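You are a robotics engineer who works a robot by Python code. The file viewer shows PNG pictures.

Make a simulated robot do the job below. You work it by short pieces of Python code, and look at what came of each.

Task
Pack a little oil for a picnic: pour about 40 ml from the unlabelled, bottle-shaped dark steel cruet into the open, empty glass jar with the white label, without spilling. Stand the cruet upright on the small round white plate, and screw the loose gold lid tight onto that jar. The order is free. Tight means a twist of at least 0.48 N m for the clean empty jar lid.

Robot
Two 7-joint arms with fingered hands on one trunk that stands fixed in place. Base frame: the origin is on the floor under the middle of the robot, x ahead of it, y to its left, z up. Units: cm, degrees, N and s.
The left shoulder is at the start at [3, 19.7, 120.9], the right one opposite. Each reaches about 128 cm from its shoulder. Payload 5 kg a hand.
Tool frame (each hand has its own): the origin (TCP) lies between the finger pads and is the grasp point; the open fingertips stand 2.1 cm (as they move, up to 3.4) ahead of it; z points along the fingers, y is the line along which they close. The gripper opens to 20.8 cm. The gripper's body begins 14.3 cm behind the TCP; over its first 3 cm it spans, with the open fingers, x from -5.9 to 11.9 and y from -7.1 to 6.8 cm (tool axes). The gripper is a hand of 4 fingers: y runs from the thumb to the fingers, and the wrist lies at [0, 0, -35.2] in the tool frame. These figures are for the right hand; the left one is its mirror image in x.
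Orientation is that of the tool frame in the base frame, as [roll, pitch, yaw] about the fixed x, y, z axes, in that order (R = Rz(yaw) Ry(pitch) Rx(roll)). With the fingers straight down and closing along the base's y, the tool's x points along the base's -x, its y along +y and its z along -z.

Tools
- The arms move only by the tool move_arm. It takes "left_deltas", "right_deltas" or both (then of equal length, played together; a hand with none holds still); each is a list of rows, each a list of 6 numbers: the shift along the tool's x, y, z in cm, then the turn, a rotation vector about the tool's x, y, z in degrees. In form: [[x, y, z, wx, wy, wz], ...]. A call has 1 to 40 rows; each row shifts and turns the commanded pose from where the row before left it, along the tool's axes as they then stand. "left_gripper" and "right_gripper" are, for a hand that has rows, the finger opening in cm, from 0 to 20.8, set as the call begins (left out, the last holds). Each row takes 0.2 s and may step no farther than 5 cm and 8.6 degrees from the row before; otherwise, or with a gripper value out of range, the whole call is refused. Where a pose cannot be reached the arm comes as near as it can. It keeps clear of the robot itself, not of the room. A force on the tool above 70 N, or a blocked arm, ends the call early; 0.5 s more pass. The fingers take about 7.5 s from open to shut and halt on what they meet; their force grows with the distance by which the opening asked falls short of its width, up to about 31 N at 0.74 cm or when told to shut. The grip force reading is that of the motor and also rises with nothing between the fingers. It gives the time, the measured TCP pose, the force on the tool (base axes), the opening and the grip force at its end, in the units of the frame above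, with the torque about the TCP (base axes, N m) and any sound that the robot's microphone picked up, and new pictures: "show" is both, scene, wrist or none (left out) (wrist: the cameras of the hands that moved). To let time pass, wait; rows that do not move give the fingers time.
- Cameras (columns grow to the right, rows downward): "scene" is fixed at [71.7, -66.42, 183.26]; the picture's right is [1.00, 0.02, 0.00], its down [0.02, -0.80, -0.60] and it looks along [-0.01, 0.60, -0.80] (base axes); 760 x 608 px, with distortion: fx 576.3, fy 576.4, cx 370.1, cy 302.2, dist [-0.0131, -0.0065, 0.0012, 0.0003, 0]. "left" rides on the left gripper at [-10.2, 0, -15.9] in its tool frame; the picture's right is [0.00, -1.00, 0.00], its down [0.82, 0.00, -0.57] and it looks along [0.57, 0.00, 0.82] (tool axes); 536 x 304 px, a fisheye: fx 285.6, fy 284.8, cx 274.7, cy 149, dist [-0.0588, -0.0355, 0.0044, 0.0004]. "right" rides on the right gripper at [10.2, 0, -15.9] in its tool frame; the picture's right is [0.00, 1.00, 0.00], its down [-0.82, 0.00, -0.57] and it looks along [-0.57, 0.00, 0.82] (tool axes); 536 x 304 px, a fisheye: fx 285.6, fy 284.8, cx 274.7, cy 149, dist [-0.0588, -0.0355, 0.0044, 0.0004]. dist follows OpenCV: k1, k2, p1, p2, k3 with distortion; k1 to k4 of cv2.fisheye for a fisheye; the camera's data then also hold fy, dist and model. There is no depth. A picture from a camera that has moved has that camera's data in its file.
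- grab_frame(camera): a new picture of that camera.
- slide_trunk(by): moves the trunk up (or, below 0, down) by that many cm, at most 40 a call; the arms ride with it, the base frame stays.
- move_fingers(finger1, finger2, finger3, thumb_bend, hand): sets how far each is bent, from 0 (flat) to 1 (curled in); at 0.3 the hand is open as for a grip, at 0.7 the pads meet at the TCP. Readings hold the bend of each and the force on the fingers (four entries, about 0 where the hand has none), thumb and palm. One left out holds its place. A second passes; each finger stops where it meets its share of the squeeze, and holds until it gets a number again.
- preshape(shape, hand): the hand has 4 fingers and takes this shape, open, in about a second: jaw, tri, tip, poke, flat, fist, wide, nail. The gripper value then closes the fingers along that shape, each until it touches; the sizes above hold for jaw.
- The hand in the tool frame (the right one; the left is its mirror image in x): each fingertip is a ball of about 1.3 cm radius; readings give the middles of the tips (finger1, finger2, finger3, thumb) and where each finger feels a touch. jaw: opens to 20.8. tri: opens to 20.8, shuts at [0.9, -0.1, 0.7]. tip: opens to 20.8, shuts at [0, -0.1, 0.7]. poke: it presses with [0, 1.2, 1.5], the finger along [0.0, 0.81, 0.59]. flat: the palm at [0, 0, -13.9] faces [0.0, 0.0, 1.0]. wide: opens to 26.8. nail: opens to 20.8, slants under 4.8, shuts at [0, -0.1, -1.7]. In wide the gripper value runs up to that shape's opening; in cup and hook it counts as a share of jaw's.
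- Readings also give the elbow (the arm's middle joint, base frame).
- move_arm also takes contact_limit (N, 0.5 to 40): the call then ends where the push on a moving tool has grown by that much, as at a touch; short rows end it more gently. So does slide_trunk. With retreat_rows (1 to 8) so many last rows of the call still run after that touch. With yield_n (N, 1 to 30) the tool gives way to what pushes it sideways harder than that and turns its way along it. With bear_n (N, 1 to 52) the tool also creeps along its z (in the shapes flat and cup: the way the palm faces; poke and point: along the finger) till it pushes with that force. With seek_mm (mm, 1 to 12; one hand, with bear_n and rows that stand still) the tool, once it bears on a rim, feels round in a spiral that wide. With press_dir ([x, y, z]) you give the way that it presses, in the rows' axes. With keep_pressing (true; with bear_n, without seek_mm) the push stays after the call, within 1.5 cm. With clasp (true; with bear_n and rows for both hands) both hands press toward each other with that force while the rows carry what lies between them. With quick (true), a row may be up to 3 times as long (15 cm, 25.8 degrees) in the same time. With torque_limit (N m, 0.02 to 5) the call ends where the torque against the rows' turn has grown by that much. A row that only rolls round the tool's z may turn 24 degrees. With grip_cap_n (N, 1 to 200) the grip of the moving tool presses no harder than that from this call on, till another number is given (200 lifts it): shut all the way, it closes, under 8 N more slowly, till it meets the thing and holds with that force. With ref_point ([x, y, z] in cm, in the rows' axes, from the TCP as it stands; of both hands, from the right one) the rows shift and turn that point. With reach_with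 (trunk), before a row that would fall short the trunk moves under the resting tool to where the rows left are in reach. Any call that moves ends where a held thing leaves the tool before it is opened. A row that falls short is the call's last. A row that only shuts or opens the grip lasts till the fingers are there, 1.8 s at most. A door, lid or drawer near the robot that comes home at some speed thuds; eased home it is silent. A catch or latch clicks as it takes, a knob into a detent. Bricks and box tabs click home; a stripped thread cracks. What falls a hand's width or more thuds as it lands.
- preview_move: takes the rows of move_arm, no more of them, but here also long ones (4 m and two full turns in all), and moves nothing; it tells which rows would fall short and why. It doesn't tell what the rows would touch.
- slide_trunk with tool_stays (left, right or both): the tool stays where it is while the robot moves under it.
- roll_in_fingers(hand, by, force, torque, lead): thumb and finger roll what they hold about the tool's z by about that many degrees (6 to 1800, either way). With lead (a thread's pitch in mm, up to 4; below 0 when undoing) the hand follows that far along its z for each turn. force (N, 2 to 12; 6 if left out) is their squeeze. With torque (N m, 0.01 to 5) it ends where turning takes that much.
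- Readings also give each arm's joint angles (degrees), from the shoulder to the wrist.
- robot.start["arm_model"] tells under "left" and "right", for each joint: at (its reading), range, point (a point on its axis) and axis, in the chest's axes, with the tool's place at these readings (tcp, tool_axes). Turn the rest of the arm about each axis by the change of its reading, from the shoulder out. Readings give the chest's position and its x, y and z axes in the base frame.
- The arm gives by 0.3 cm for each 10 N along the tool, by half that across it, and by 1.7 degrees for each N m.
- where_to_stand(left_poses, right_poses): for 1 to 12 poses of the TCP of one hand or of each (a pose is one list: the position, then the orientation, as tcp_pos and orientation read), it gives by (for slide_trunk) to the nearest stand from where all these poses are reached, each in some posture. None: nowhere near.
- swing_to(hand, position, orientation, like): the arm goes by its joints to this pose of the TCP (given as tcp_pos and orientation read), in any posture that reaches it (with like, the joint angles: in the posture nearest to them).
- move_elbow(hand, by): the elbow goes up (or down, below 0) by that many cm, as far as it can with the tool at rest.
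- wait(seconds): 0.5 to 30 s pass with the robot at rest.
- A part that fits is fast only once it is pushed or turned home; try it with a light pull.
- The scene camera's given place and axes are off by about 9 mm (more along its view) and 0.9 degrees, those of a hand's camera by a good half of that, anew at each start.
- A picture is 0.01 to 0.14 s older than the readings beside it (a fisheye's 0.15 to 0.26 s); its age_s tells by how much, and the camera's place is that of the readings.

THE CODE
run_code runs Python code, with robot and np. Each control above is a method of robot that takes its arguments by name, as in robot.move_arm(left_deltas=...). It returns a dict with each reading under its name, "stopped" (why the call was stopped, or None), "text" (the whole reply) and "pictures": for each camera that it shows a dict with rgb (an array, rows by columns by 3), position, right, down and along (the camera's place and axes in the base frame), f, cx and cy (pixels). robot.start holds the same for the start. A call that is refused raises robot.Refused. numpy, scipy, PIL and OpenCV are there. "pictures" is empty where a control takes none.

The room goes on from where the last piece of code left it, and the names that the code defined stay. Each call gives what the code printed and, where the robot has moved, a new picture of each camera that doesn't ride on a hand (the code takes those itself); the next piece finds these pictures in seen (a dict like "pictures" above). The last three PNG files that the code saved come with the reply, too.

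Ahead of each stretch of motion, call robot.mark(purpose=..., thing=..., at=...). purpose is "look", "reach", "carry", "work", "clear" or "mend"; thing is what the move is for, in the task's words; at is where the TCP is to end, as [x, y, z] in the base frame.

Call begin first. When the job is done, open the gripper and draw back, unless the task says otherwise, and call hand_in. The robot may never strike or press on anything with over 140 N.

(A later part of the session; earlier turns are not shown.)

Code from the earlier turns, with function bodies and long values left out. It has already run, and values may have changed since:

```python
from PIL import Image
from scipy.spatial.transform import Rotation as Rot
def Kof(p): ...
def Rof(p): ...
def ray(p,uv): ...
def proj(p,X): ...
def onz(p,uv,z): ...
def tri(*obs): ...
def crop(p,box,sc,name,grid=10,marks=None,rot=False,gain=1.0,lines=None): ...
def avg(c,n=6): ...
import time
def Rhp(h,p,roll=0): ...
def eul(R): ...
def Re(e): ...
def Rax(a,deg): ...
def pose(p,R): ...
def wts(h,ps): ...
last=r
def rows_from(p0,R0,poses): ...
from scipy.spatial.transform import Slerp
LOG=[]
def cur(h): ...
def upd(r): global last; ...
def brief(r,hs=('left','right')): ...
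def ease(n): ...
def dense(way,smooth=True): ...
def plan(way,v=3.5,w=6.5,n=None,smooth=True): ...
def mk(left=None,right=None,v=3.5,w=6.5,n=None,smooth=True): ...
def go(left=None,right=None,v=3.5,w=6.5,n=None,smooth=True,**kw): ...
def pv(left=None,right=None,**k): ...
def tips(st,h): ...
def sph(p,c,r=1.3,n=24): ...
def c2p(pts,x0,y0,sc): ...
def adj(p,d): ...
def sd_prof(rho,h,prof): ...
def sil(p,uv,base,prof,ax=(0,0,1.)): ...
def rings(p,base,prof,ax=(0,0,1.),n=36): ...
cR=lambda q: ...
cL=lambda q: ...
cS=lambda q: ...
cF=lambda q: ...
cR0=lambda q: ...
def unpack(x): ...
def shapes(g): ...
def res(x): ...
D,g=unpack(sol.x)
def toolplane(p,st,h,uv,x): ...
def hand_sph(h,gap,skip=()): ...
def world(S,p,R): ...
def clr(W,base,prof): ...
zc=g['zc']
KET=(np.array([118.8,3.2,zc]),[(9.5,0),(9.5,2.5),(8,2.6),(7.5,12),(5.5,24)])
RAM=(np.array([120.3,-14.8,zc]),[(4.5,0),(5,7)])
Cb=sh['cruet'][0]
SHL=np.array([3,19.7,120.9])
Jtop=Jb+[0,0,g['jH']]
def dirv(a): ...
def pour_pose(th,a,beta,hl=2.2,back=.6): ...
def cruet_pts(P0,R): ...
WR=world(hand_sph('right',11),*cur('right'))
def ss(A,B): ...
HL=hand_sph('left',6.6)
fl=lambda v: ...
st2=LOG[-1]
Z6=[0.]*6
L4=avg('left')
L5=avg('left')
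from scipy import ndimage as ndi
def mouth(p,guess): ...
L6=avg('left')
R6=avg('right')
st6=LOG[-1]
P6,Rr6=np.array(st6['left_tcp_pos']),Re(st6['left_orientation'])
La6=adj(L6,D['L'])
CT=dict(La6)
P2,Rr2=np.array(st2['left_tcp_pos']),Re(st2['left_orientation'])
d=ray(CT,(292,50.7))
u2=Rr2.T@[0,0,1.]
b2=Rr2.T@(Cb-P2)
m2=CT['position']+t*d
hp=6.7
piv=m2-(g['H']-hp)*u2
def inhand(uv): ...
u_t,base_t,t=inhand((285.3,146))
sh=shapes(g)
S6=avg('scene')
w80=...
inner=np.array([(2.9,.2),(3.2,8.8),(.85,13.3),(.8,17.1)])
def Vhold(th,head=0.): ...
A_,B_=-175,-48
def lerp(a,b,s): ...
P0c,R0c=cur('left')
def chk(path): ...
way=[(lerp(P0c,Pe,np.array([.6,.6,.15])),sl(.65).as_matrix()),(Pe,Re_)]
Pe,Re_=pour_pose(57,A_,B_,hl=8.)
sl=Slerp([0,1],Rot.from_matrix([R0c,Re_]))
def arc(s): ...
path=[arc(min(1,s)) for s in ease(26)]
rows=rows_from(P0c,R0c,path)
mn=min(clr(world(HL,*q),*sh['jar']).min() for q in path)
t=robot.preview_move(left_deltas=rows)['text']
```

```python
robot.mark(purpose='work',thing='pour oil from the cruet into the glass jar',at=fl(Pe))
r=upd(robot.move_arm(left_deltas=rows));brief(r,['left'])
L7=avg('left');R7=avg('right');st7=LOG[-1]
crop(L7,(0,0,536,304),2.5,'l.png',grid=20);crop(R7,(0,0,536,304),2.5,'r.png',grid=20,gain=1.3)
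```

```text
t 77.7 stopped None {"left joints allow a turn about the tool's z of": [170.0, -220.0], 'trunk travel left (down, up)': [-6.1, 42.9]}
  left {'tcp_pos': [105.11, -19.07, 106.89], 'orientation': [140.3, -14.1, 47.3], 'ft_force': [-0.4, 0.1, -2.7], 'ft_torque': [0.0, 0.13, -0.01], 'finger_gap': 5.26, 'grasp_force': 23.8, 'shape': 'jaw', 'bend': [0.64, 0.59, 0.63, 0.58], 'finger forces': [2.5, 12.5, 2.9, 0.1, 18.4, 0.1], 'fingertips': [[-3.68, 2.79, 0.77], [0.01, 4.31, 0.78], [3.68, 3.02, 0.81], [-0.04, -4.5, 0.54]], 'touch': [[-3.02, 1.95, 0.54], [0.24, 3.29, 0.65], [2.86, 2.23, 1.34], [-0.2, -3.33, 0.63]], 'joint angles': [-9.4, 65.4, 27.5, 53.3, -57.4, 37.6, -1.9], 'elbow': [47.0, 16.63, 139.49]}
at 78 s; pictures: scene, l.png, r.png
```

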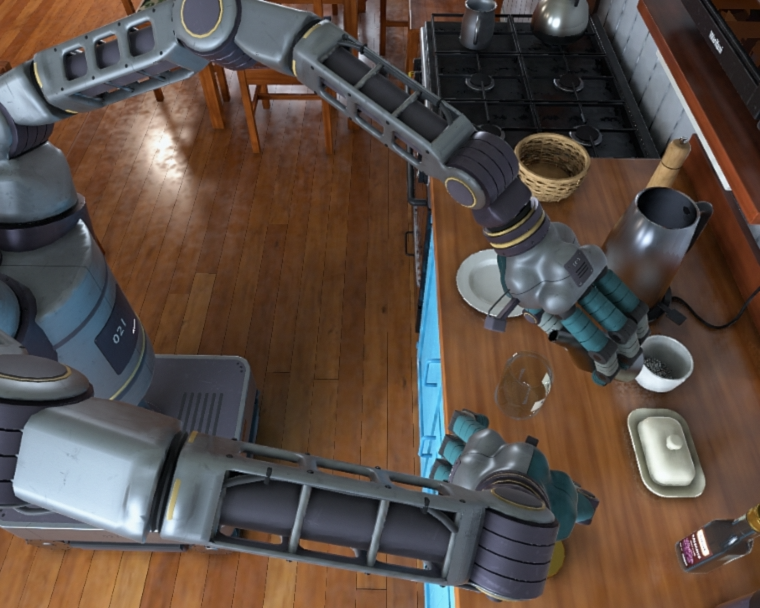

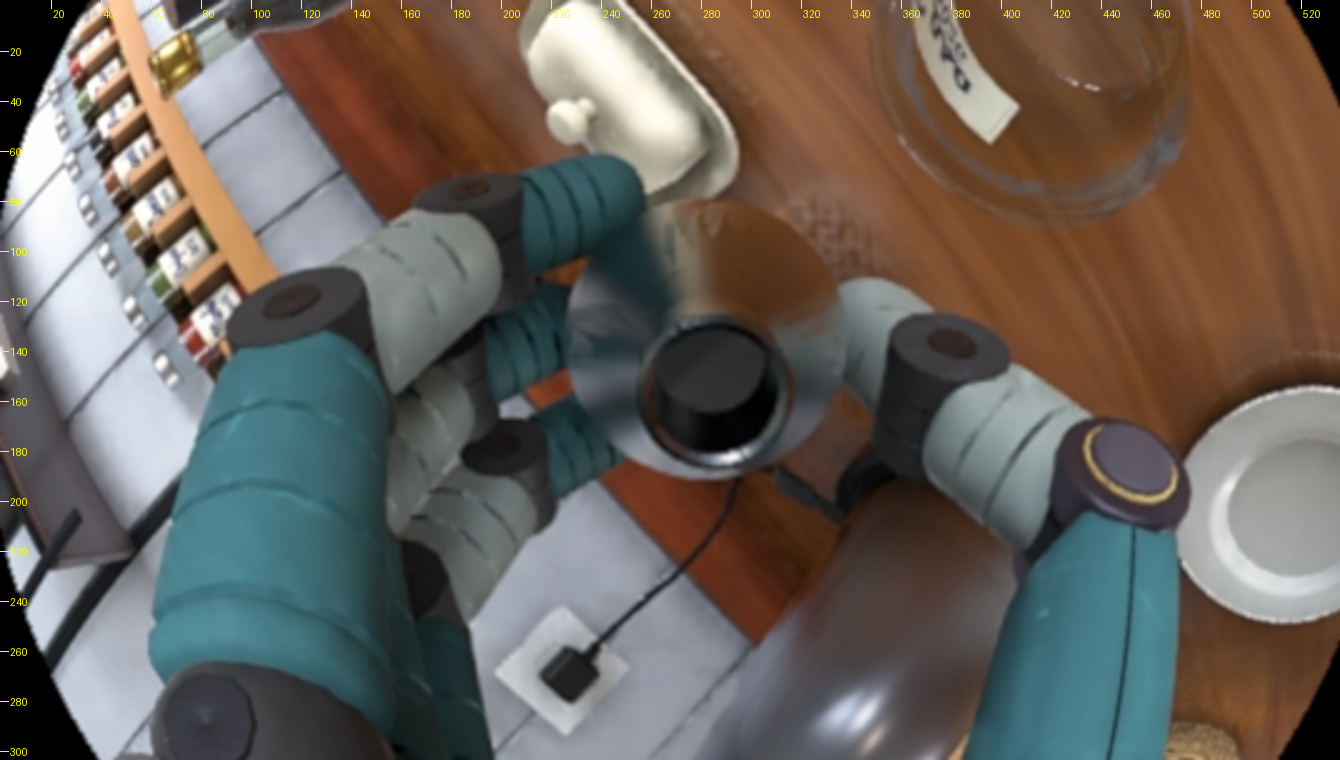

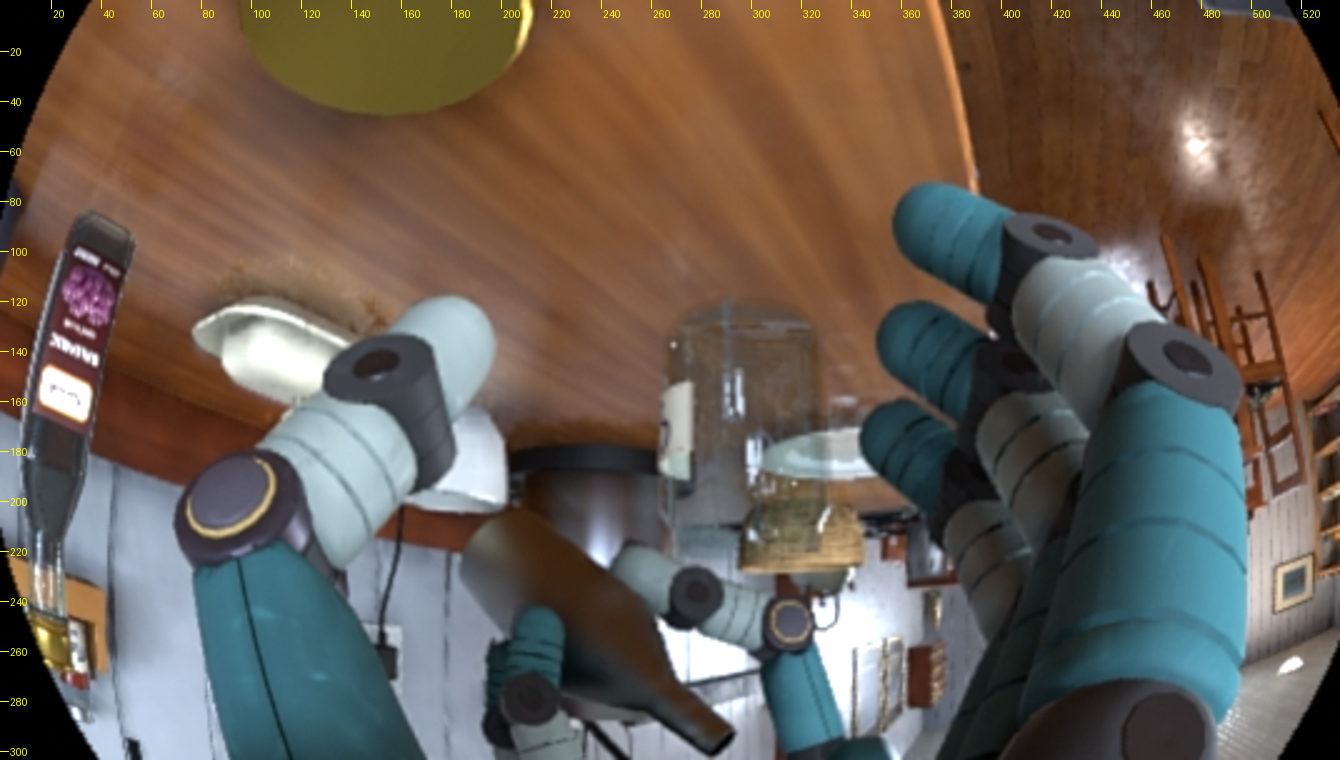

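```python
def mouth(p,guess,rad=25.,span=14):
    gi=np.log(p['rgb'].astype(float).max(2)+12);gx=ndi.gaussian_filter(gi,.8,order=(0,1));gy=ndi.gaussian_filter(gi,.8,order=(1,0))
    t=np.linspace(0,2*np.pi,72,endpoint=False);c,s=np.cos(t),np.sin(t);best=np.array(guess,float)
    for sp,stp in [(span,1),(1,.2)]:
        G=np.stack(np.meshgrid(np.arange(-sp,sp+1e-6,stp),np.arange(-sp,sp+1e-6,stp)),-1).reshape(-1,2)+best
        co=[G[:,1:2]+rad*s,G[:,0:1]+rad*c]
        sc=np.tanh((ndi.map_coordinates(gx,co,order=1)*c+ndi.map_coordinates(gy,co,order=1)*s)/.2).mean(1);best=G[sc.argmax()]
    return best,sc.max()
print(mouth(L4,(285,130)),mouth(L5,(285,130)),mouth(L6,(285,140)),mouth(L7,(285,150)))
muv=mouth(L7,(285,150))[0]
u_t,base_t,_=inhand(muv)
def lip_now():
    P0,R=cur('left');u=R@u_t;low=np.array([0,0,-1.])+u*u[2];low/=np.linalg.norm(low)
    return (P0+R@(base_t+g['H']*u_t)+g['rn']*low-Jtop).round(2),round(float(np.degrees(np.arccos(u[2]))),2)
print(lip_now())
P7,Rr7=cur('left')
crop(R7,(170,110,350,304),6,'r.png',grid=20,marks=np.r_[rings(adj(R7,D['R']),P7+Rr7@base_t,sh['cruet'][1],Rr7@u_t),rings(adj(R7,D['R']),*sh['jar'])],gain=1.4)
crop(L7,(330,0,536,270),5,'l.png',grid=20,marks=np.r_[rings(adj(L7,D['L']),*sh['jar']),rings(adj(L7,D['L']),np.array([g['px'],g['py'],zc]),[(g['pr'],g['ph'])])],gain=1.4)
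```

```text
(array([284.6, 131.4]), np.float64(0.6749041157783897)) (array([286. , 134.8]), np.float64(0.8324726037873457)) (array([285., 144.]), np.float64(0.7349524256910102)) (array([285.4, 153.8]), np.float64(0.6577689917079476))
(array([0.72, 0.27, 8.25]), 56.29)
at 78 s; pictures: r.png, l.png
```

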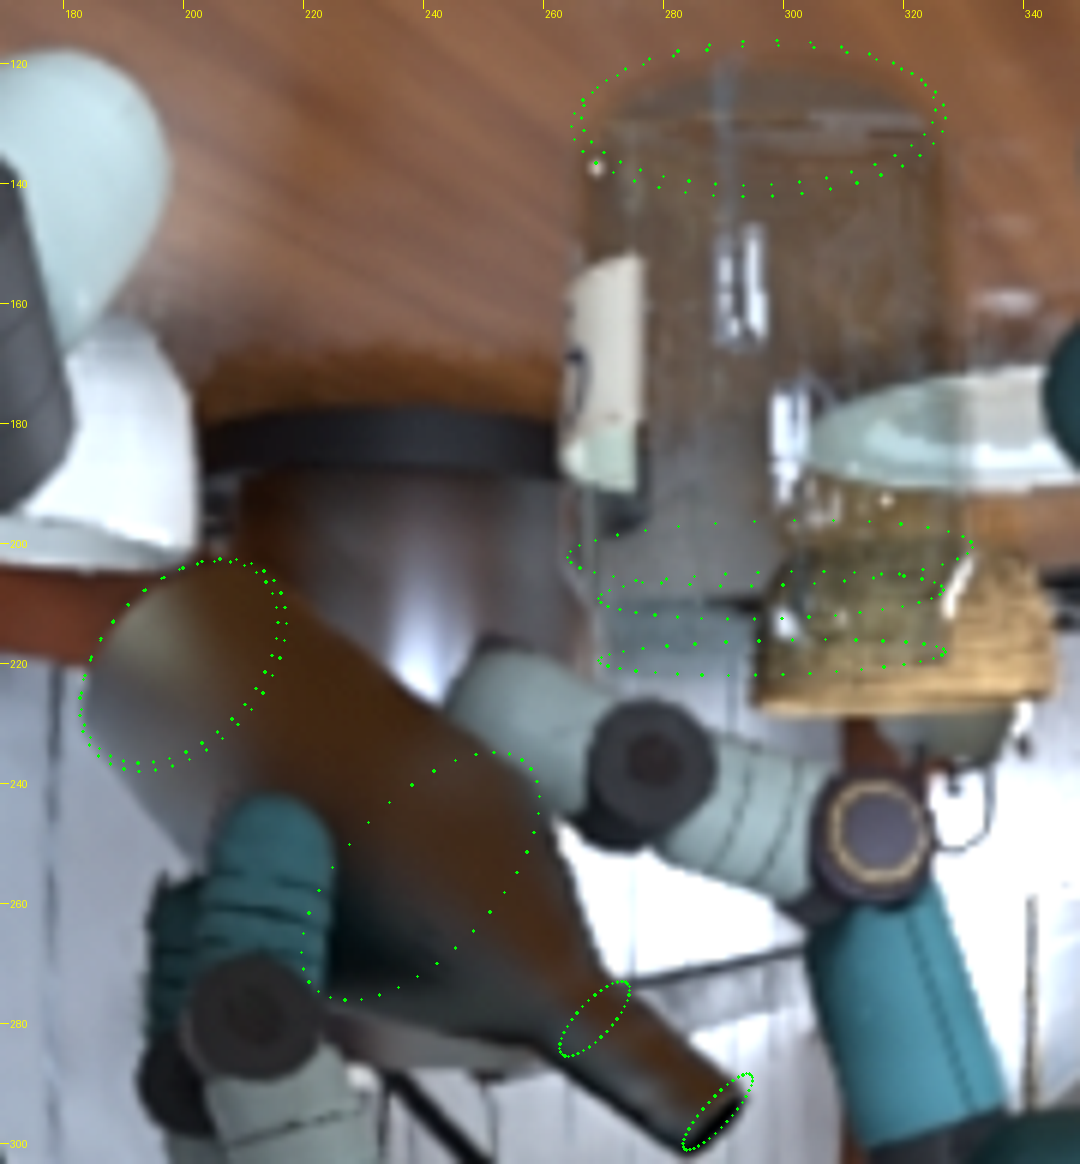

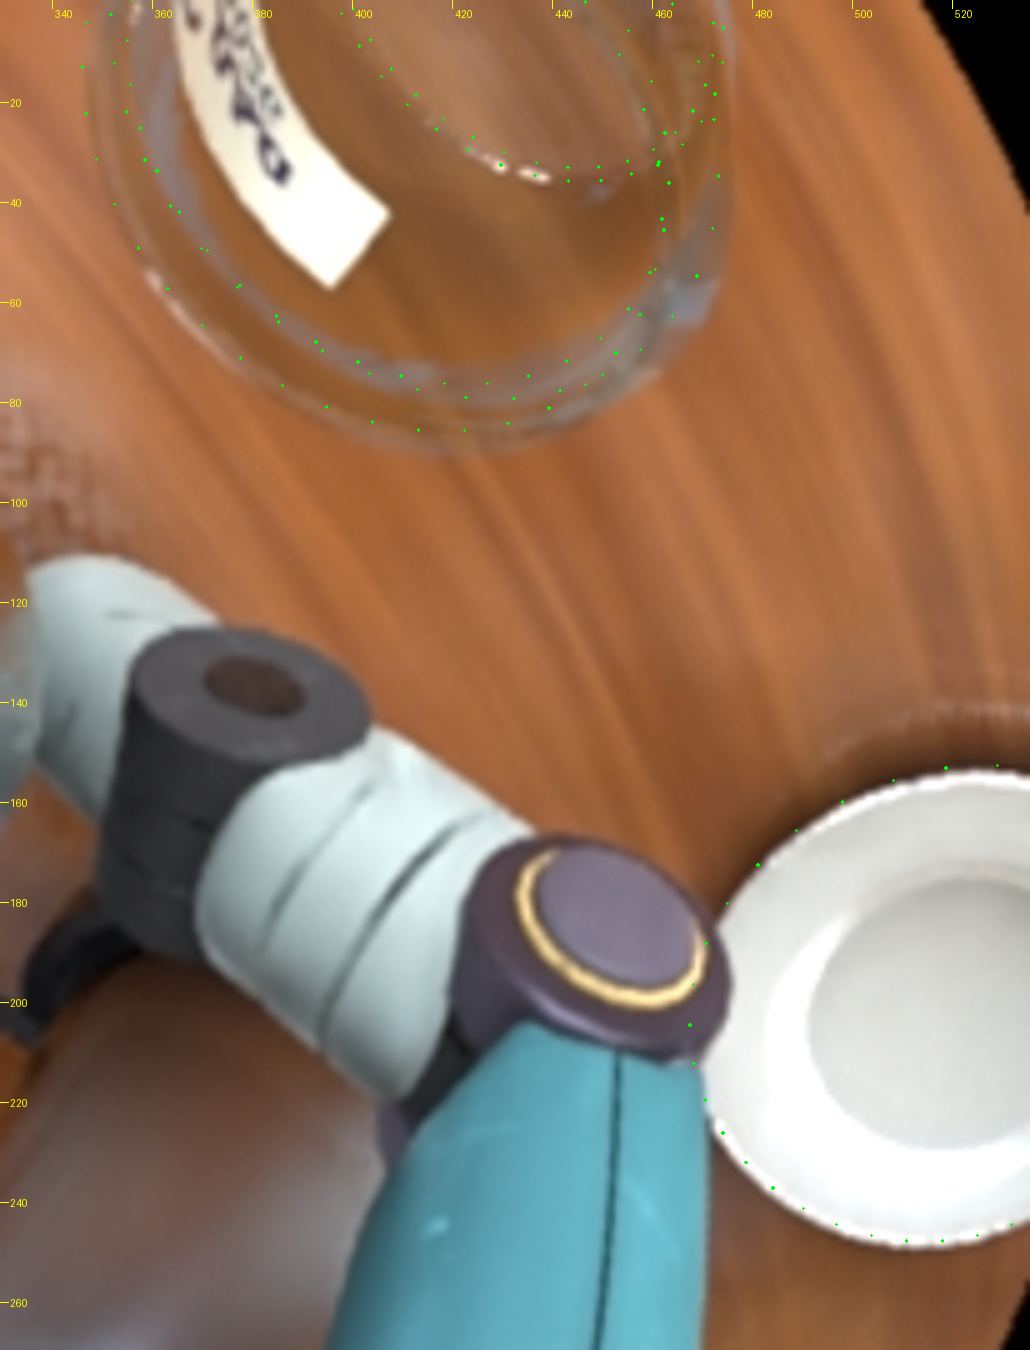

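```python
def hl_of(th): return float(np.interp(th,[57,67,75,85,95],[8,3.2,2.3,2.1,2.4]))
def track(n=2):
    global muv,u_t,base_t
    p=avg('left',n);muv,q=mouth(p,muv);u_t,base_t,_=inhand(muv+[0,2]);return p
u_t,base_t,_=inhand(muv+[0,2])
B_=-45
q=pour_pose(67,A_,B_,hl=hl_of(67),back=.5);chk([q])
robot.mark(purpose='work',thing='pour oil from the cruet into the glass jar',at=fl(q[0]))
r=go(left=[q],v=1,w=2)
track();print(muv,lip_now())
r=upd(robot.wait(seconds=15));brief(r,['left'])
L8=track(4);R8=avg('right',12);print(muv,lip_now())
crop(L8,(0,0,536,304),2.5,'l.png',grid=20);crop(R8,(170,100,370,304),5,'r.png',grid=20,gain=1.3)
```

```text
[105.5 -19.1 103.6] 67 [ 2.6  1.4 12.2  3.8  6.5  5.9 82.8]
t 80.0 stopped None {"left joints allow a turn about the tool's z of": [190.0, -250.0], 'trunk travel left (down, up)': [-6.1, 42.9]}
  left {'tcp_pos': [105.67, -19.2, 103.47], 'orientation': [134.9, -23.8, 48.6], 'ft_force': [0.0, 0.9, -3.2], 'ft_torque': [0.04, 0.05, 0.01], 'finger_gap': 5.26, 'grasp_force': 24.4, 'shape': 'jaw', 'bend': [0.64, 0.59, 0.63, 0.58], 'finger forces': [2.6, 12.4, 2.8, 0.0, 18.5, 0.0], 'fingertips': [[-3.68, 2.79, 0.77], [0.01, 4.31, 0.78], [3.68, 3.02, 0.81], [-0.04, -4.5, 0.54]], 'touch': [[-3.14, 2.01, 0.52], [0.24, 3.3, 0.71], [2.89, 2.29, 1.34], [-0.17, -3.26, 0.63]], 'joint angles': [-15.2, 62.7, 11.8, 64.9, -75.6, 21.7, 21.5], 'elbow': [45.66, 14.39, 142.05]}
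[286.2 154.6] (array([0.67, 0.01, 3.17]), 66.6)
t 95.0 stopped None {'trunk travel left (down, up)': [-6.1, 42.9]}
  left {'tcp_pos': [105.65, -19.16, 103.44], 'orientation': [134.9, -23.8, 48.6], 'ft_force': [-0.1, 1.1, -2.7], 'mean force': [-0.04, 0.02, -3.22], 'ft_torque': [0.01, 0.04, 0.03], 'finger_gap': 5.27, 'grasp_force': 24.5, 'shape': 'jaw', 'bend': [0.64, 0.59, 0.63, 0.58], 'finger forces': [2.5, 11.7, 3.9, 0.0, 18.9, 0.1], 'fingertips': [[-3.68, 2.79, 0.77], [0.01, 4.31, 0.78], [3.7, 3.04, 0.8], [-0.04, -4.5, 0.54]], 'touch': [[-3.15, 1.95, 0.51], [0.19, 3.29, 0.69], [2.89, 2.28, 1.14], [-0.17, -3.32, 0.6]], 'joint angles': [-15.2, 62.7, 11.8, 65.0, -75.6, 21.7, 21.5], 'elbow': [45.66, 14.39, 142.05]}
[286.8 152.8] (array([0.63, 0.02, 3.09]), 66.89)
at 95 s; pictures: scene, l.png, r.png
```

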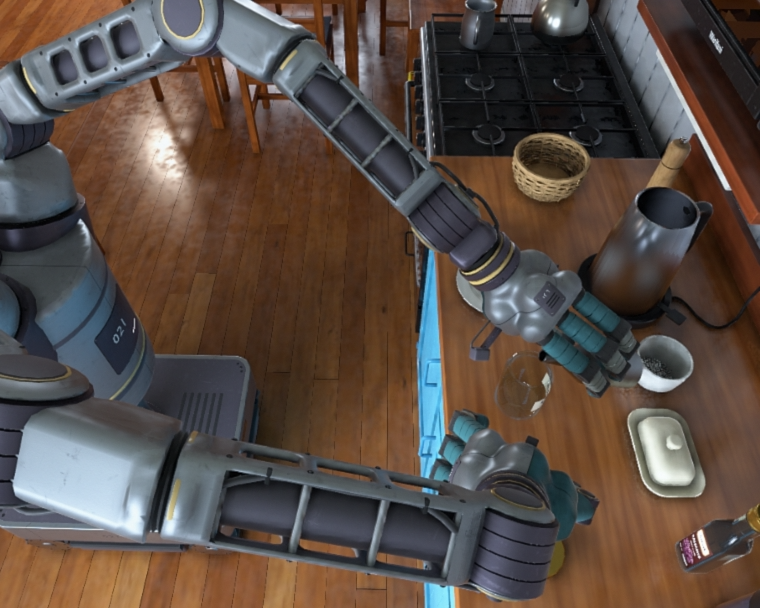

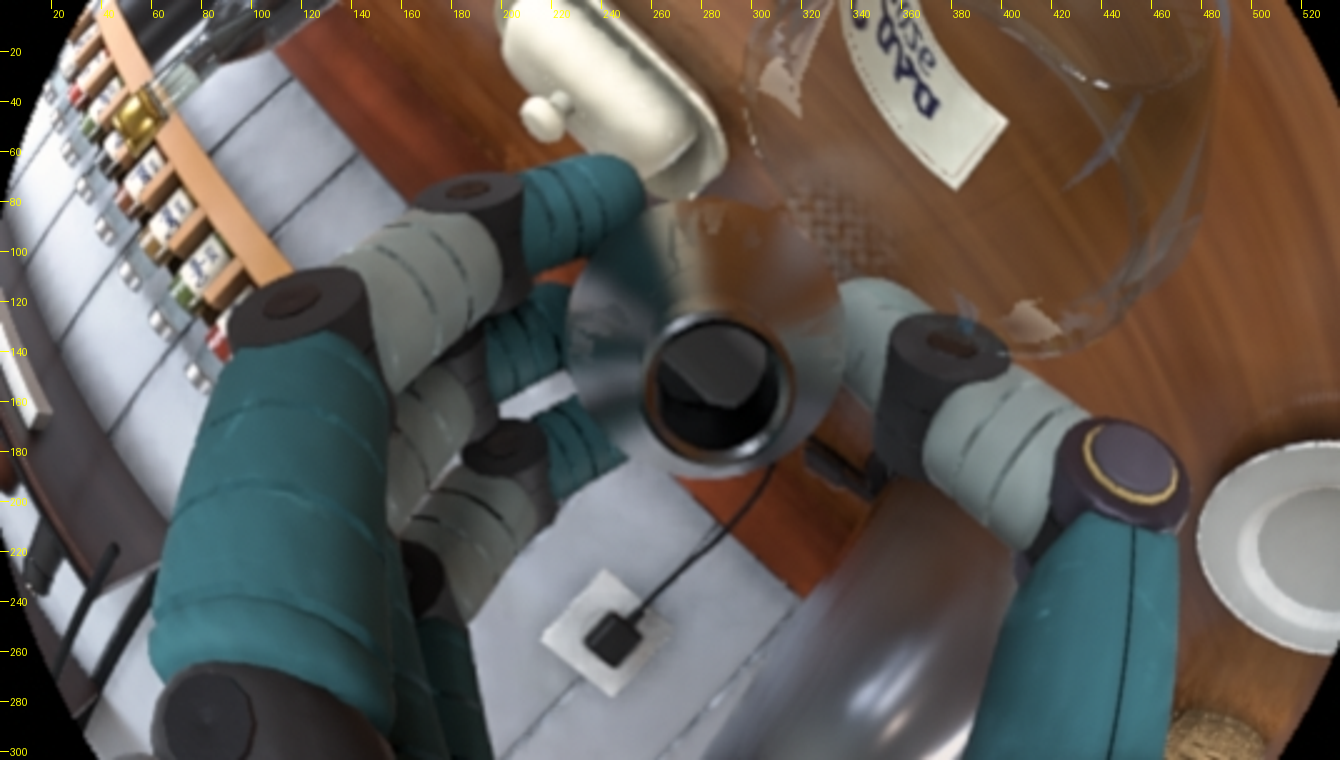

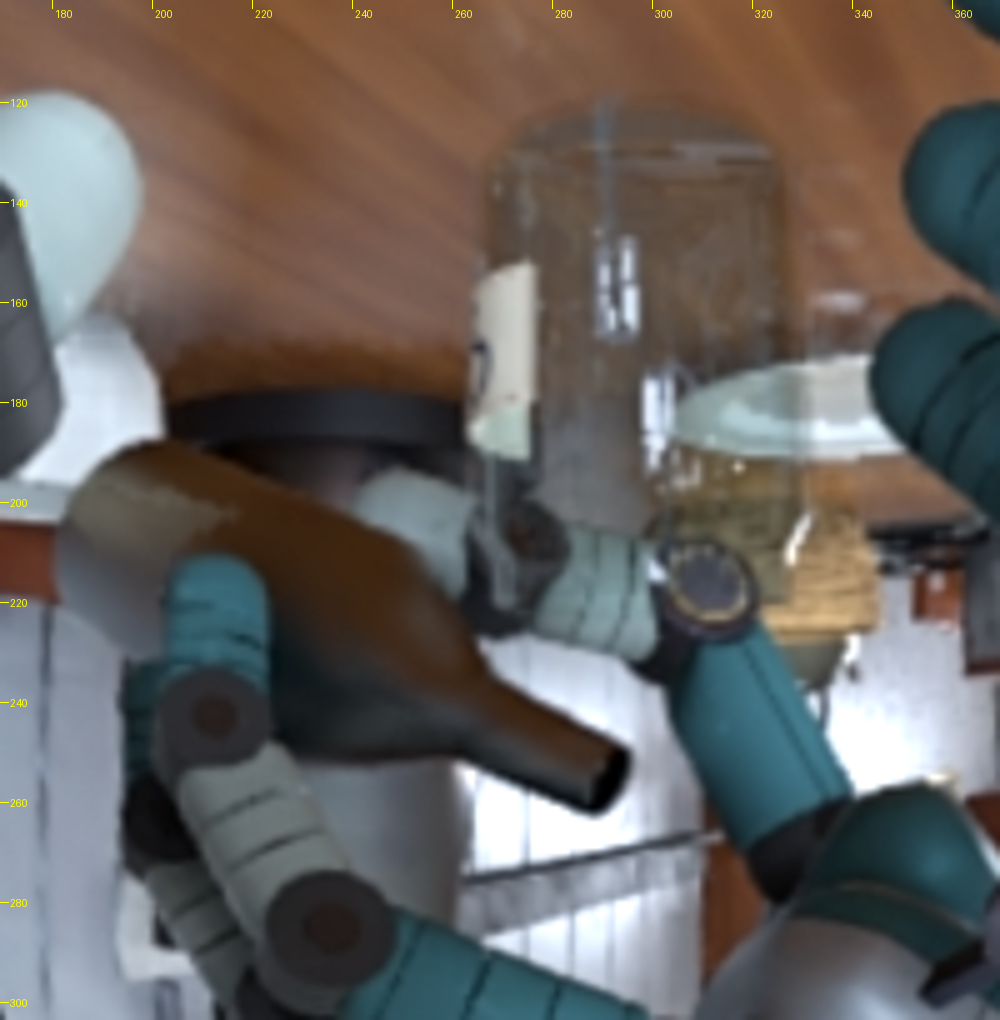

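```python
P0,R=cur('left')
for uv in [(266,147),(286,162)]:
    d=ray(CT,uv);o=CT['position']-base_t;t=(.2-o@u_t)/(d@u_t);X=o+t*d
    w=P0+R@(base_t+X);print(np.linalg.norm(X-(X@u_t)*u_t),w,(lip_now()[0]+Jtop)[2]-w[2],Vhold(lip_now()[1],w[2]-(lip_now()[0]+Jtop)[2]))
crop(L8,(245,115,330,195),9,'l.png',gain=3)
t0=time.time();q=robot.grab_frame(camera='right');print(q['taken'],time.time()-t0)
```

```text
2.4482016194485827 [112.94247459 -18.01444457 102.44658148] 3.5705675046069842 165.30670556070464
3.6439410808775063 [112.63622582 -15.75351065 102.16366012] 3.8534888603563644 148.19959214530593
 0.36246323585510254
at 95 s; pictures: l.png
```

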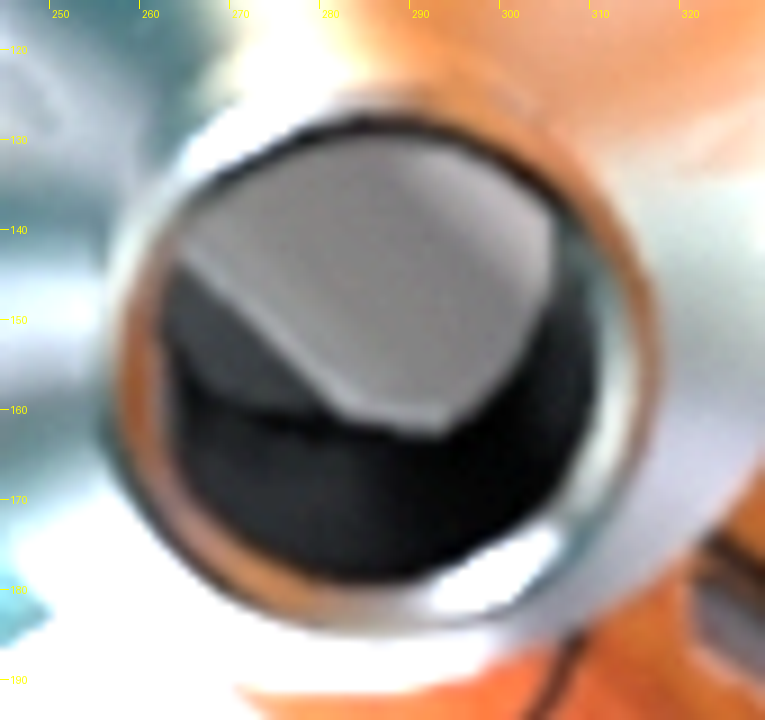

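```python
def yel(p,box):
    a=p['rgb'][box[1]:box[3],box[0]:box[2]].astype(float).reshape(-1,3).mean(0);return np.round([a[1]/a[0],a[2]/a[1]],3)
BOT=(282,124,312,138)
ref=yel(R8,BOT);print(ref)
CP=q=pour_pose(lip_now()[1],A_,B_,hl=hl_of(67),back=.5);TH=lip_now()[1]
def tilt_to(th,n,hold=0,show='none'):
    global CP,TH
    ths=TH+(th-TH)*ease(n);path=[pour_pose(t,A_,B_,hl=hl_of(t),back=.5) for t in ths]
    r=upd(robot.move_arm(left_deltas=rows_from(*CP,path)+[Z6]*hold));CP=path[-1];TH=th;return r
def gf(c): return robot.grab_frame(camera=c)['pictures'][c]
def sheet(frames,name='m.png'):
    W=len(frames);im=Image.new('RGB',(W*360,360+600))
    for i,(l,rr) in enumerate(frames):
        im.paste(crop(l,(245,80,365,200),3,'/tmp/t.jpg',grid=0,gain=2),(i*360,0));im.paste(crop(rr,(252,110,342,260),4,'/tmp/t.jpg',grid=10,gain=1.3),(i*360,360))
    im.save(name)
robot.mark(purpose='work',thing='pour oil from the cruet into the glass jar',at=fl(pour_pose(88,A_,B_)[0]))
FR=[]
for th,n in [(73,5),(76.5,3),(79,3)]:
    r=tilt_to(th,n);l,rr=gf('left'),gf('right');FR.append((l,rr));print(r['clock'],lip_now(),yel(rr,BOT),mouth(l,muv)[0])
    if np.abs(yel(rr,BOT)-ref).max()>.06:break
sheet(FR)
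```

```text
[0.858 0.898]
96.4 (array([0.57, 0.06, 2.47]), 73.05) [0.857 0.893] [287.2 156.8]
97.5 (array([0.48, 0.06, 2.09]), 76.93) [0.86  0.894] [287.8 157. ]
98.5 (array([0.45, 0.15, 2.1 ]), 79.33) [0.859 0.902] [288.2 156.8]
at 99 s; pictures: scene, m.png
```

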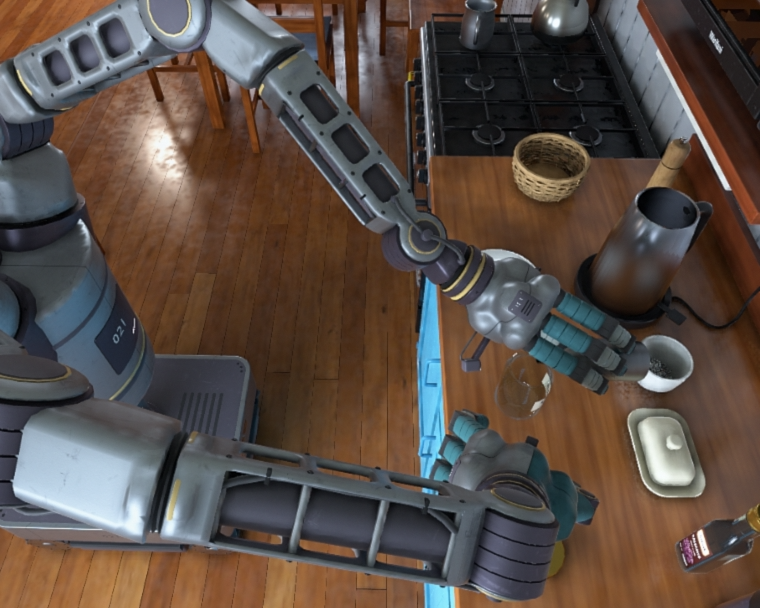

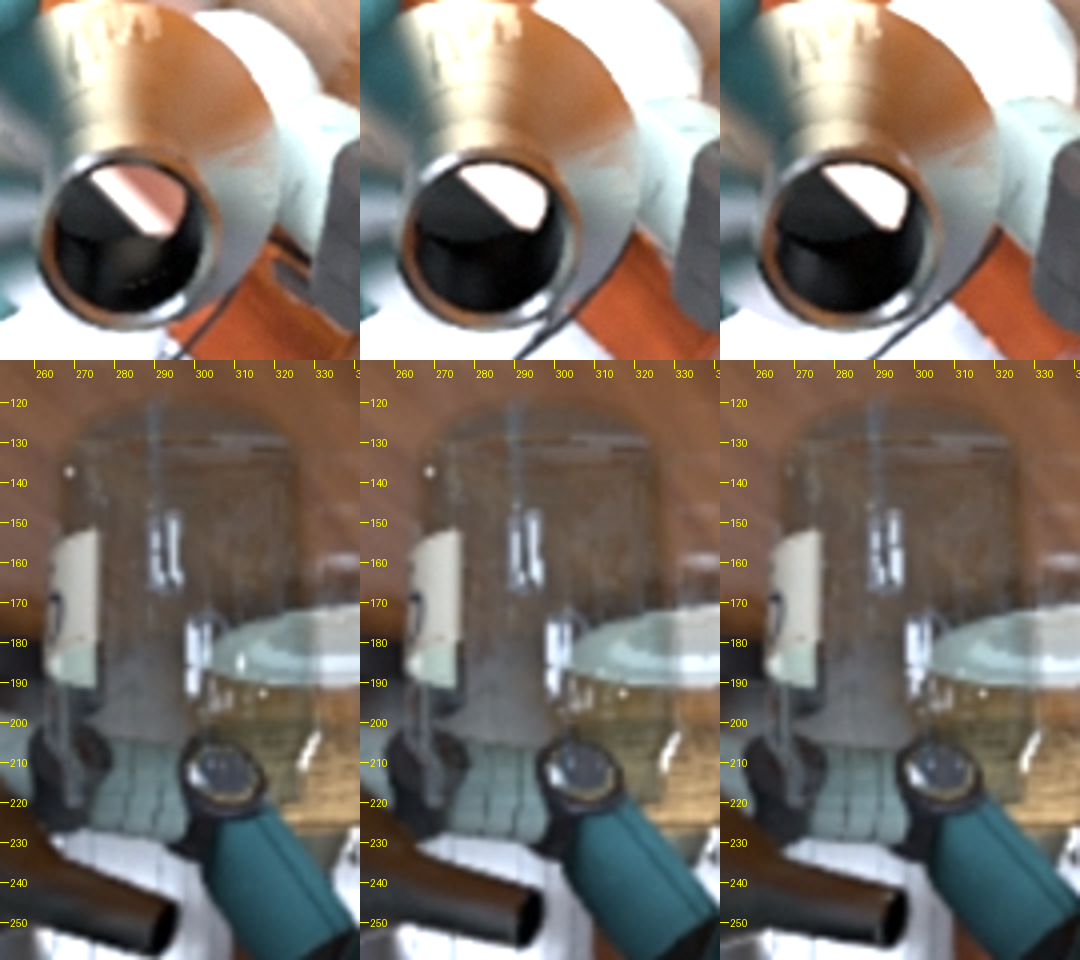

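```python
L9=avg('left',6);R9=avg('right',12);brief(last,['left'])
muv=mouth(L9,muv)[0];print(muv)
u_t,base_t,_=inhand(muv);print(lip_now())
def level_edge(p,dbg=False):
    P0,R=cur('left');u=R@u_t;b=P0+R@base_t;up=np.array([0,0,1.])-u*u[2];up/=np.linalg.norm(up);side=np.cross(up,u)
    gi=p['rgb'].astype(float).mean(2);lipz=(b+g['H']*u-.8*up)[2]
    sv=np.arange(-2.5,2.8,.02);out=[]
    c0=CT['position']-base_t;d=ray(CT,muv+[-2,-14]);X=R@(c0+d*(.2-c0@u_t)/(d@u_t));s0=X@side
    for s in s0+np.array([-.5,0,.5,1.])*np.sign((R@ray(CT,muv+[8,8])-R@ray(CT,muv))@side):
        W=b+.2*u+np.outer(sv,up)+s*side;uv=proj(CT,(W-P0)@R);v=ndi.map_coordinates(gi,[uv[:,1],uv[:,0]],order=3)
        ok=np.hypot(*(uv-muv).T)<23;dv=ndi.gaussian_filter1d(v,3,order=1)*ok;i=dv.argmin();out.append(W[i,2]-lipz)
        if dbg:print(uv[i].round(1),round(s,2),round(sv[i],2),round(out[-1],2))
    h=float(np.median(out));return round(h,2),round(Vhold(lip_now()[1],h))
print(level_edge(L9,True))
crop(L9,(245,115,330,195),9,'l.png',gain=1.5)
```

```text
t 98.5 stopped None {"left joints allow a turn about the tool's z of": [300.0, -170.0], 'trunk travel left (down, up)': [-6.1, 42.9]}
  left {'tcp_pos': [105.8, -19.03, 104.56], 'orientation': [124.8, -32.5, 53.2], 'ft_force': [0.4, 0.7, -3.8], 'ft_torque': [-0.02, -0.02, -0.04], 'finger_gap': 5.37, 'grasp_force': 24.3, 'shape': 'jaw', 'bend': [0.64, 0.59, 0.63, 0.58], 'finger forces': [3.2, 12.2, 2.7, 0.1, 18.9, 0.0], 'fingertips': [[-3.68, 2.79, 0.77], [0.01, 4.31, 0.78], [3.7, 3.04, 0.8], [-0.04, -4.5, 0.54]], 'touch': [[-3.07, 1.92, 0.39], [0.21, 3.32, 0.63], [2.9, 2.22, 1.18], [-0.19, -3.4, 0.61]], 'joint angles': [-18.4, 61.1, 5.2, 74.6, -128.7, 20.8, 74.8], 'elbow': [44.72, 12.66, 144.24]}
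[288.2 156.8]
(array([0.44, 0.23, 2.12]), 79.25)
[281.9 139.3] -1.33 0.82 -1.56
[285.8 143.2] -1.83 0.82 -1.56
[289.8 146.9] -2.33 0.8 -1.58
[293.6 150.7] -2.83 0.8 -1.58
(-1.57, 139)
at 99 s; pictures: l.png
```

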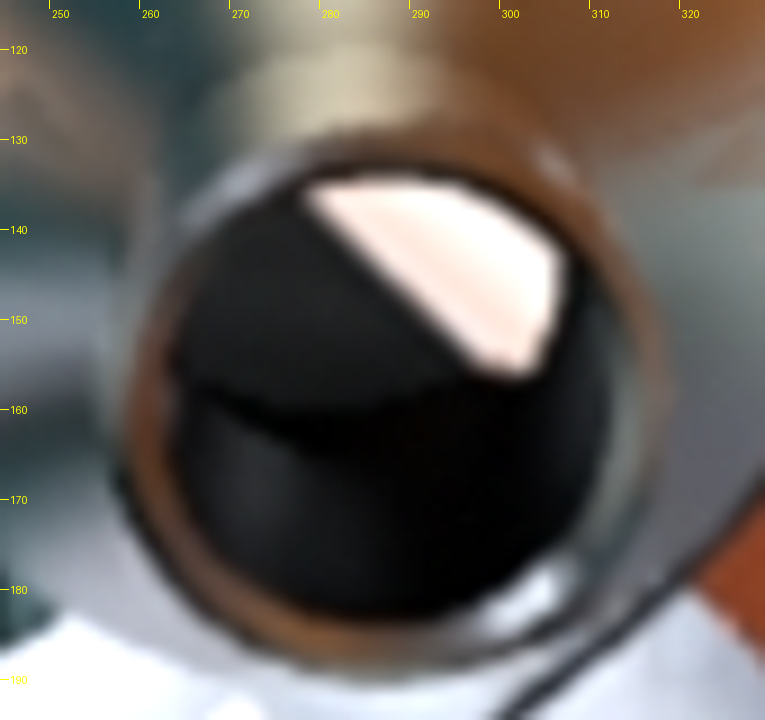

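```python
def yellowness(p,box):
    a=p['rgb'][box[1]:box[3],box[0]:box[2]].astype(float);y=(np.minimum(a[...,0],a[...,1])-a[...,2])/(a.mean(2)+20);return y
STR=(288,226,300,238)
def stream(p): return round(float(yellowness(p,STR).mean(0).max()),3)
print(stream(R9))
TH=lip_now()[1]-.2
FR=[]
for th,n in [(83.5,4),(85.3,2),(86.5,2),(87.5,2)]:
    r=tilt_to(th,n,hold=1);l,rr=gf('left'),gf('right');FR.append((l,rr));print(r['clock'],lip_now(),yel(rr,BOT),stream(rr),mouth(l,muv)[0],level_edge(l))
    if np.abs(yel(rr,BOT)-ref).max()>.05 or stream(rr)>stream(R9)+.1:break
sheet(FR)
```

```text
-0.134
99.7 (array([0.48, 0.01, 1.93]), 83.78) [0.862 0.9  ] -0.136 [287.6 152.8] (-0.54, 148)
101.4 (array([0.49, 0.01, 2.05]), 85.73) [0.859 0.897] -0.137 [287.6 152.8] (-0.2, 145)
103.0 (array([ 0.48, -0.04,  1.97]), 86.91) [0.861 0.899] -0.11 [287.4 153.2] (0.01, 144)
104.6 (array([0.48, 0.06, 2.05]), 87.72) [0.862 0.897] -0.13 [288.2 156.2] (0.18, 146)
at 105 s; pictures: scene, m.png
```

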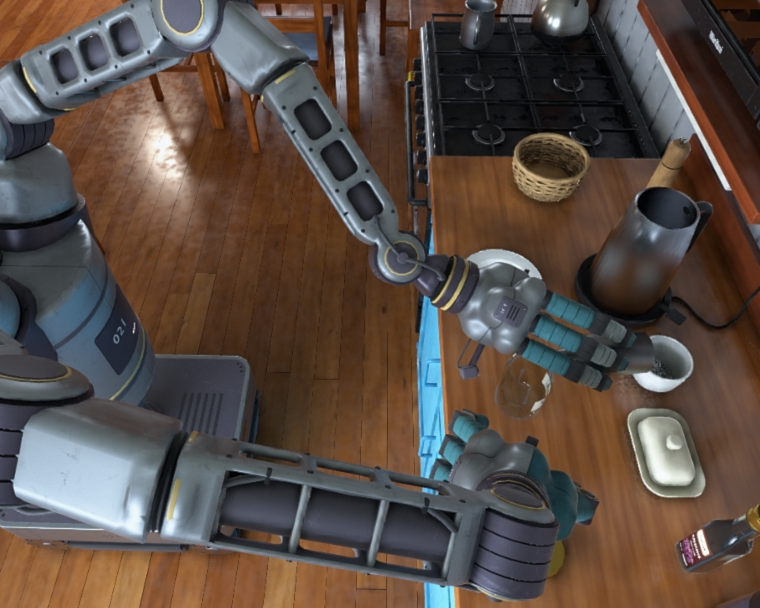

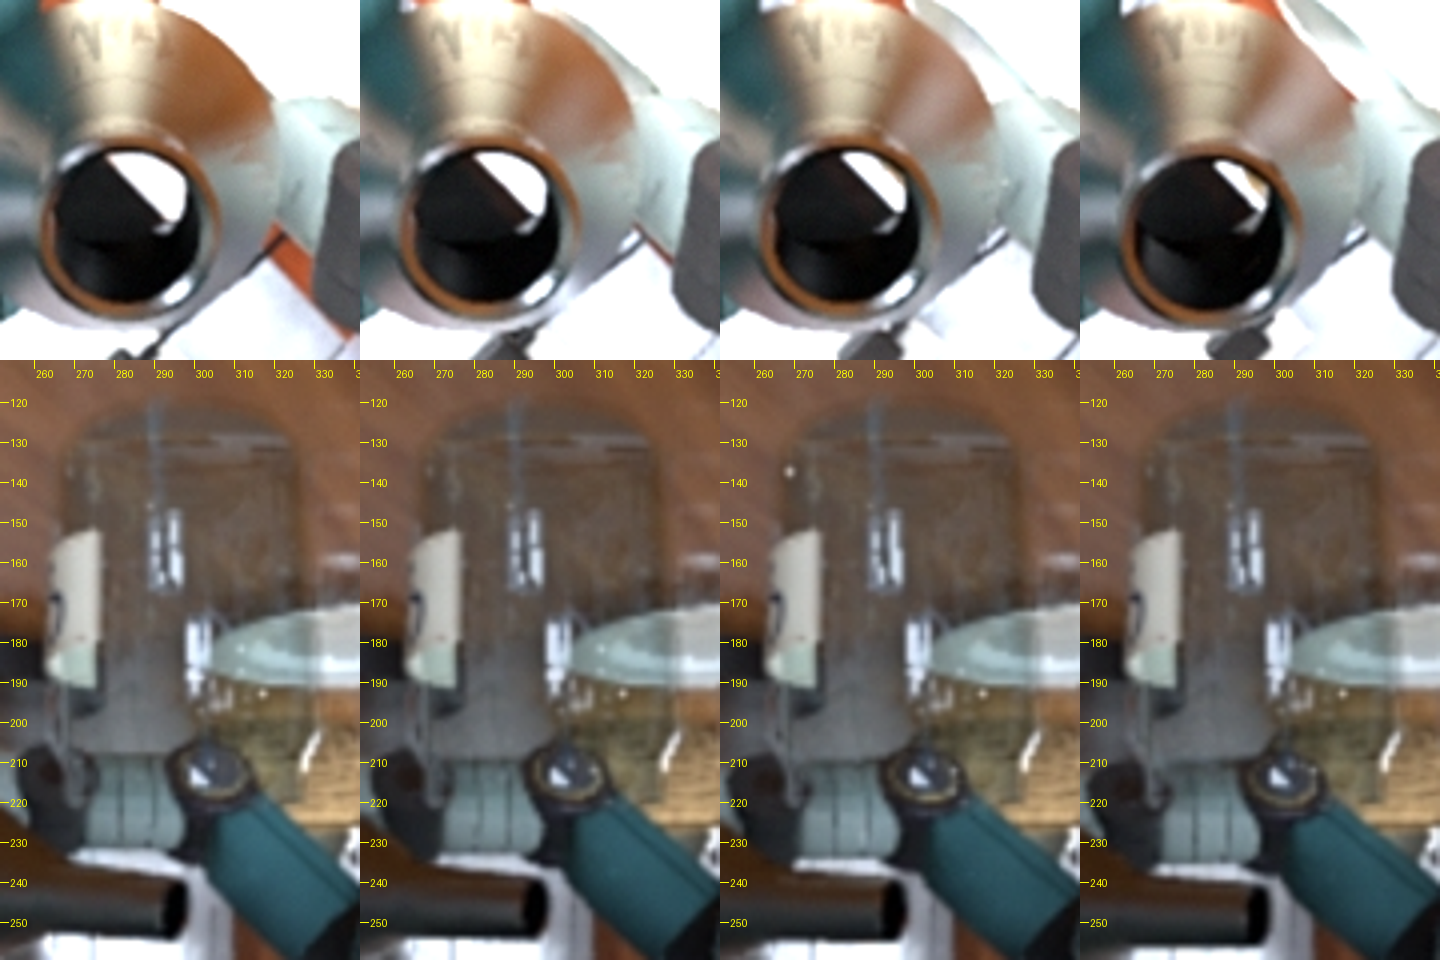

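```python
FR=[]
l,rr=gf('left'),gf('right');FR.append((l,rr));print(yel(rr,BOT),stream(rr))
def flowing(rr): return np.abs(yel(rr,BOT)-ref).max()>.03 or stream(rr)>-.06
if not flowing(rr):
  for th in [88.3,89.1,89.9]:
    r=tilt_to(th,2,hold=3);l,rr=gf('left'),gf('right');FR.append((l,rr));print(r['clock'],lip_now(),yel(rr,BOT),stream(rr),mouth(l,muv)[0],level_edge(l))
    if flowing(rr):break
sheet(FR)
```

```text
[0.861 0.9  ] -0.12
106.3 (array([0.5 , 0.08, 2.06]), 88.59) [0.862 0.901] -0.15 [288.8 157.2] (0.42, 152)
107.7 (array([0.53, 0.01, 1.92]), 89.34) [0.862 0.898] -0.112 [288.6 157.2] (0.73, 166)
109.0 (array([0.35, 0.02, 2.23]), 89.95) [0.872 0.9  ] -0.067 [288.2 157.2] (1.1, 186)
at 110 s; pictures: scene, m.png
```

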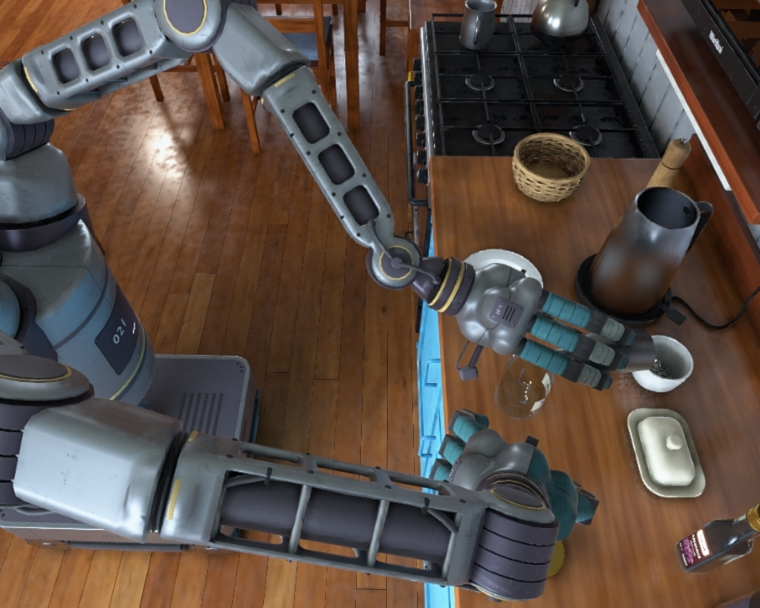

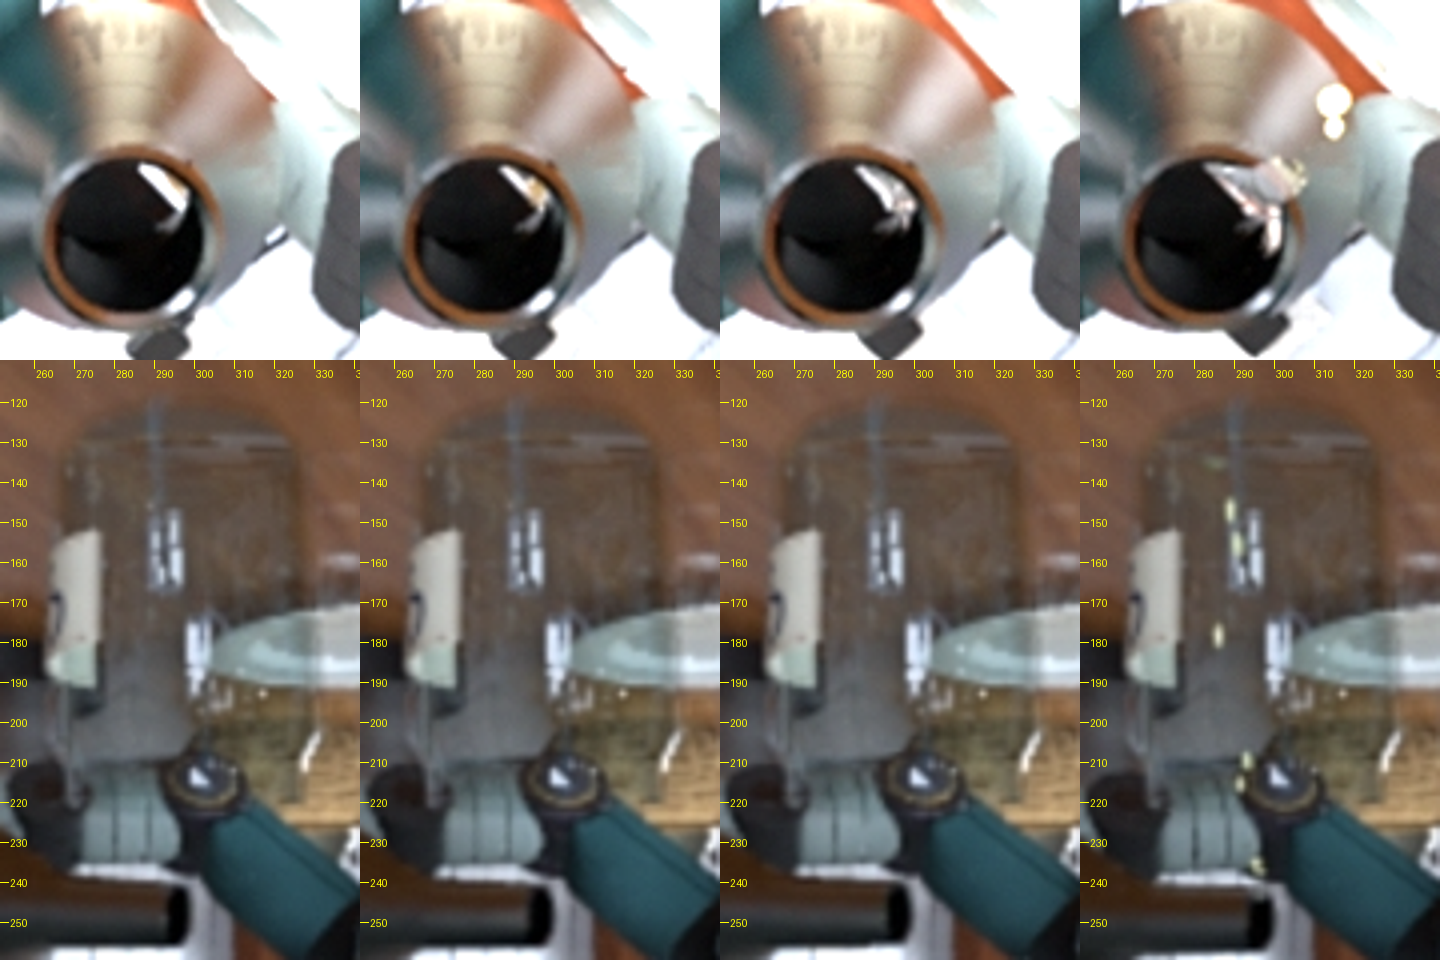

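```python
FR=[(gf('left'),gf('right'))]
r=tilt_to(91.1,2,hold=2);FR.append((gf('left'),gf('right')));print(r['clock'],lip_now())
for i in range(2):
    r=upd(robot.wait(seconds=1));FR.append((gf('left'),gf('right')));print(r['clock'],r['left_mean force'],lip_now(),yel(FR[-1][1],BOT))
sheet(FR)
```

```text
112.8 (array([0.49, 0.02, 2.08]), 91.41)
115.0 [-0.2, -0.07, -3.05] (array([0.48, 0.02, 2.09]), 91.41) [0.936 0.796]
117.2 [-0.18, -0.01, -3.11] (array([0.48, 0.02, 2.08]), 91.41) [0.91  0.821]
at 118 s; pictures: scene, m.png
```

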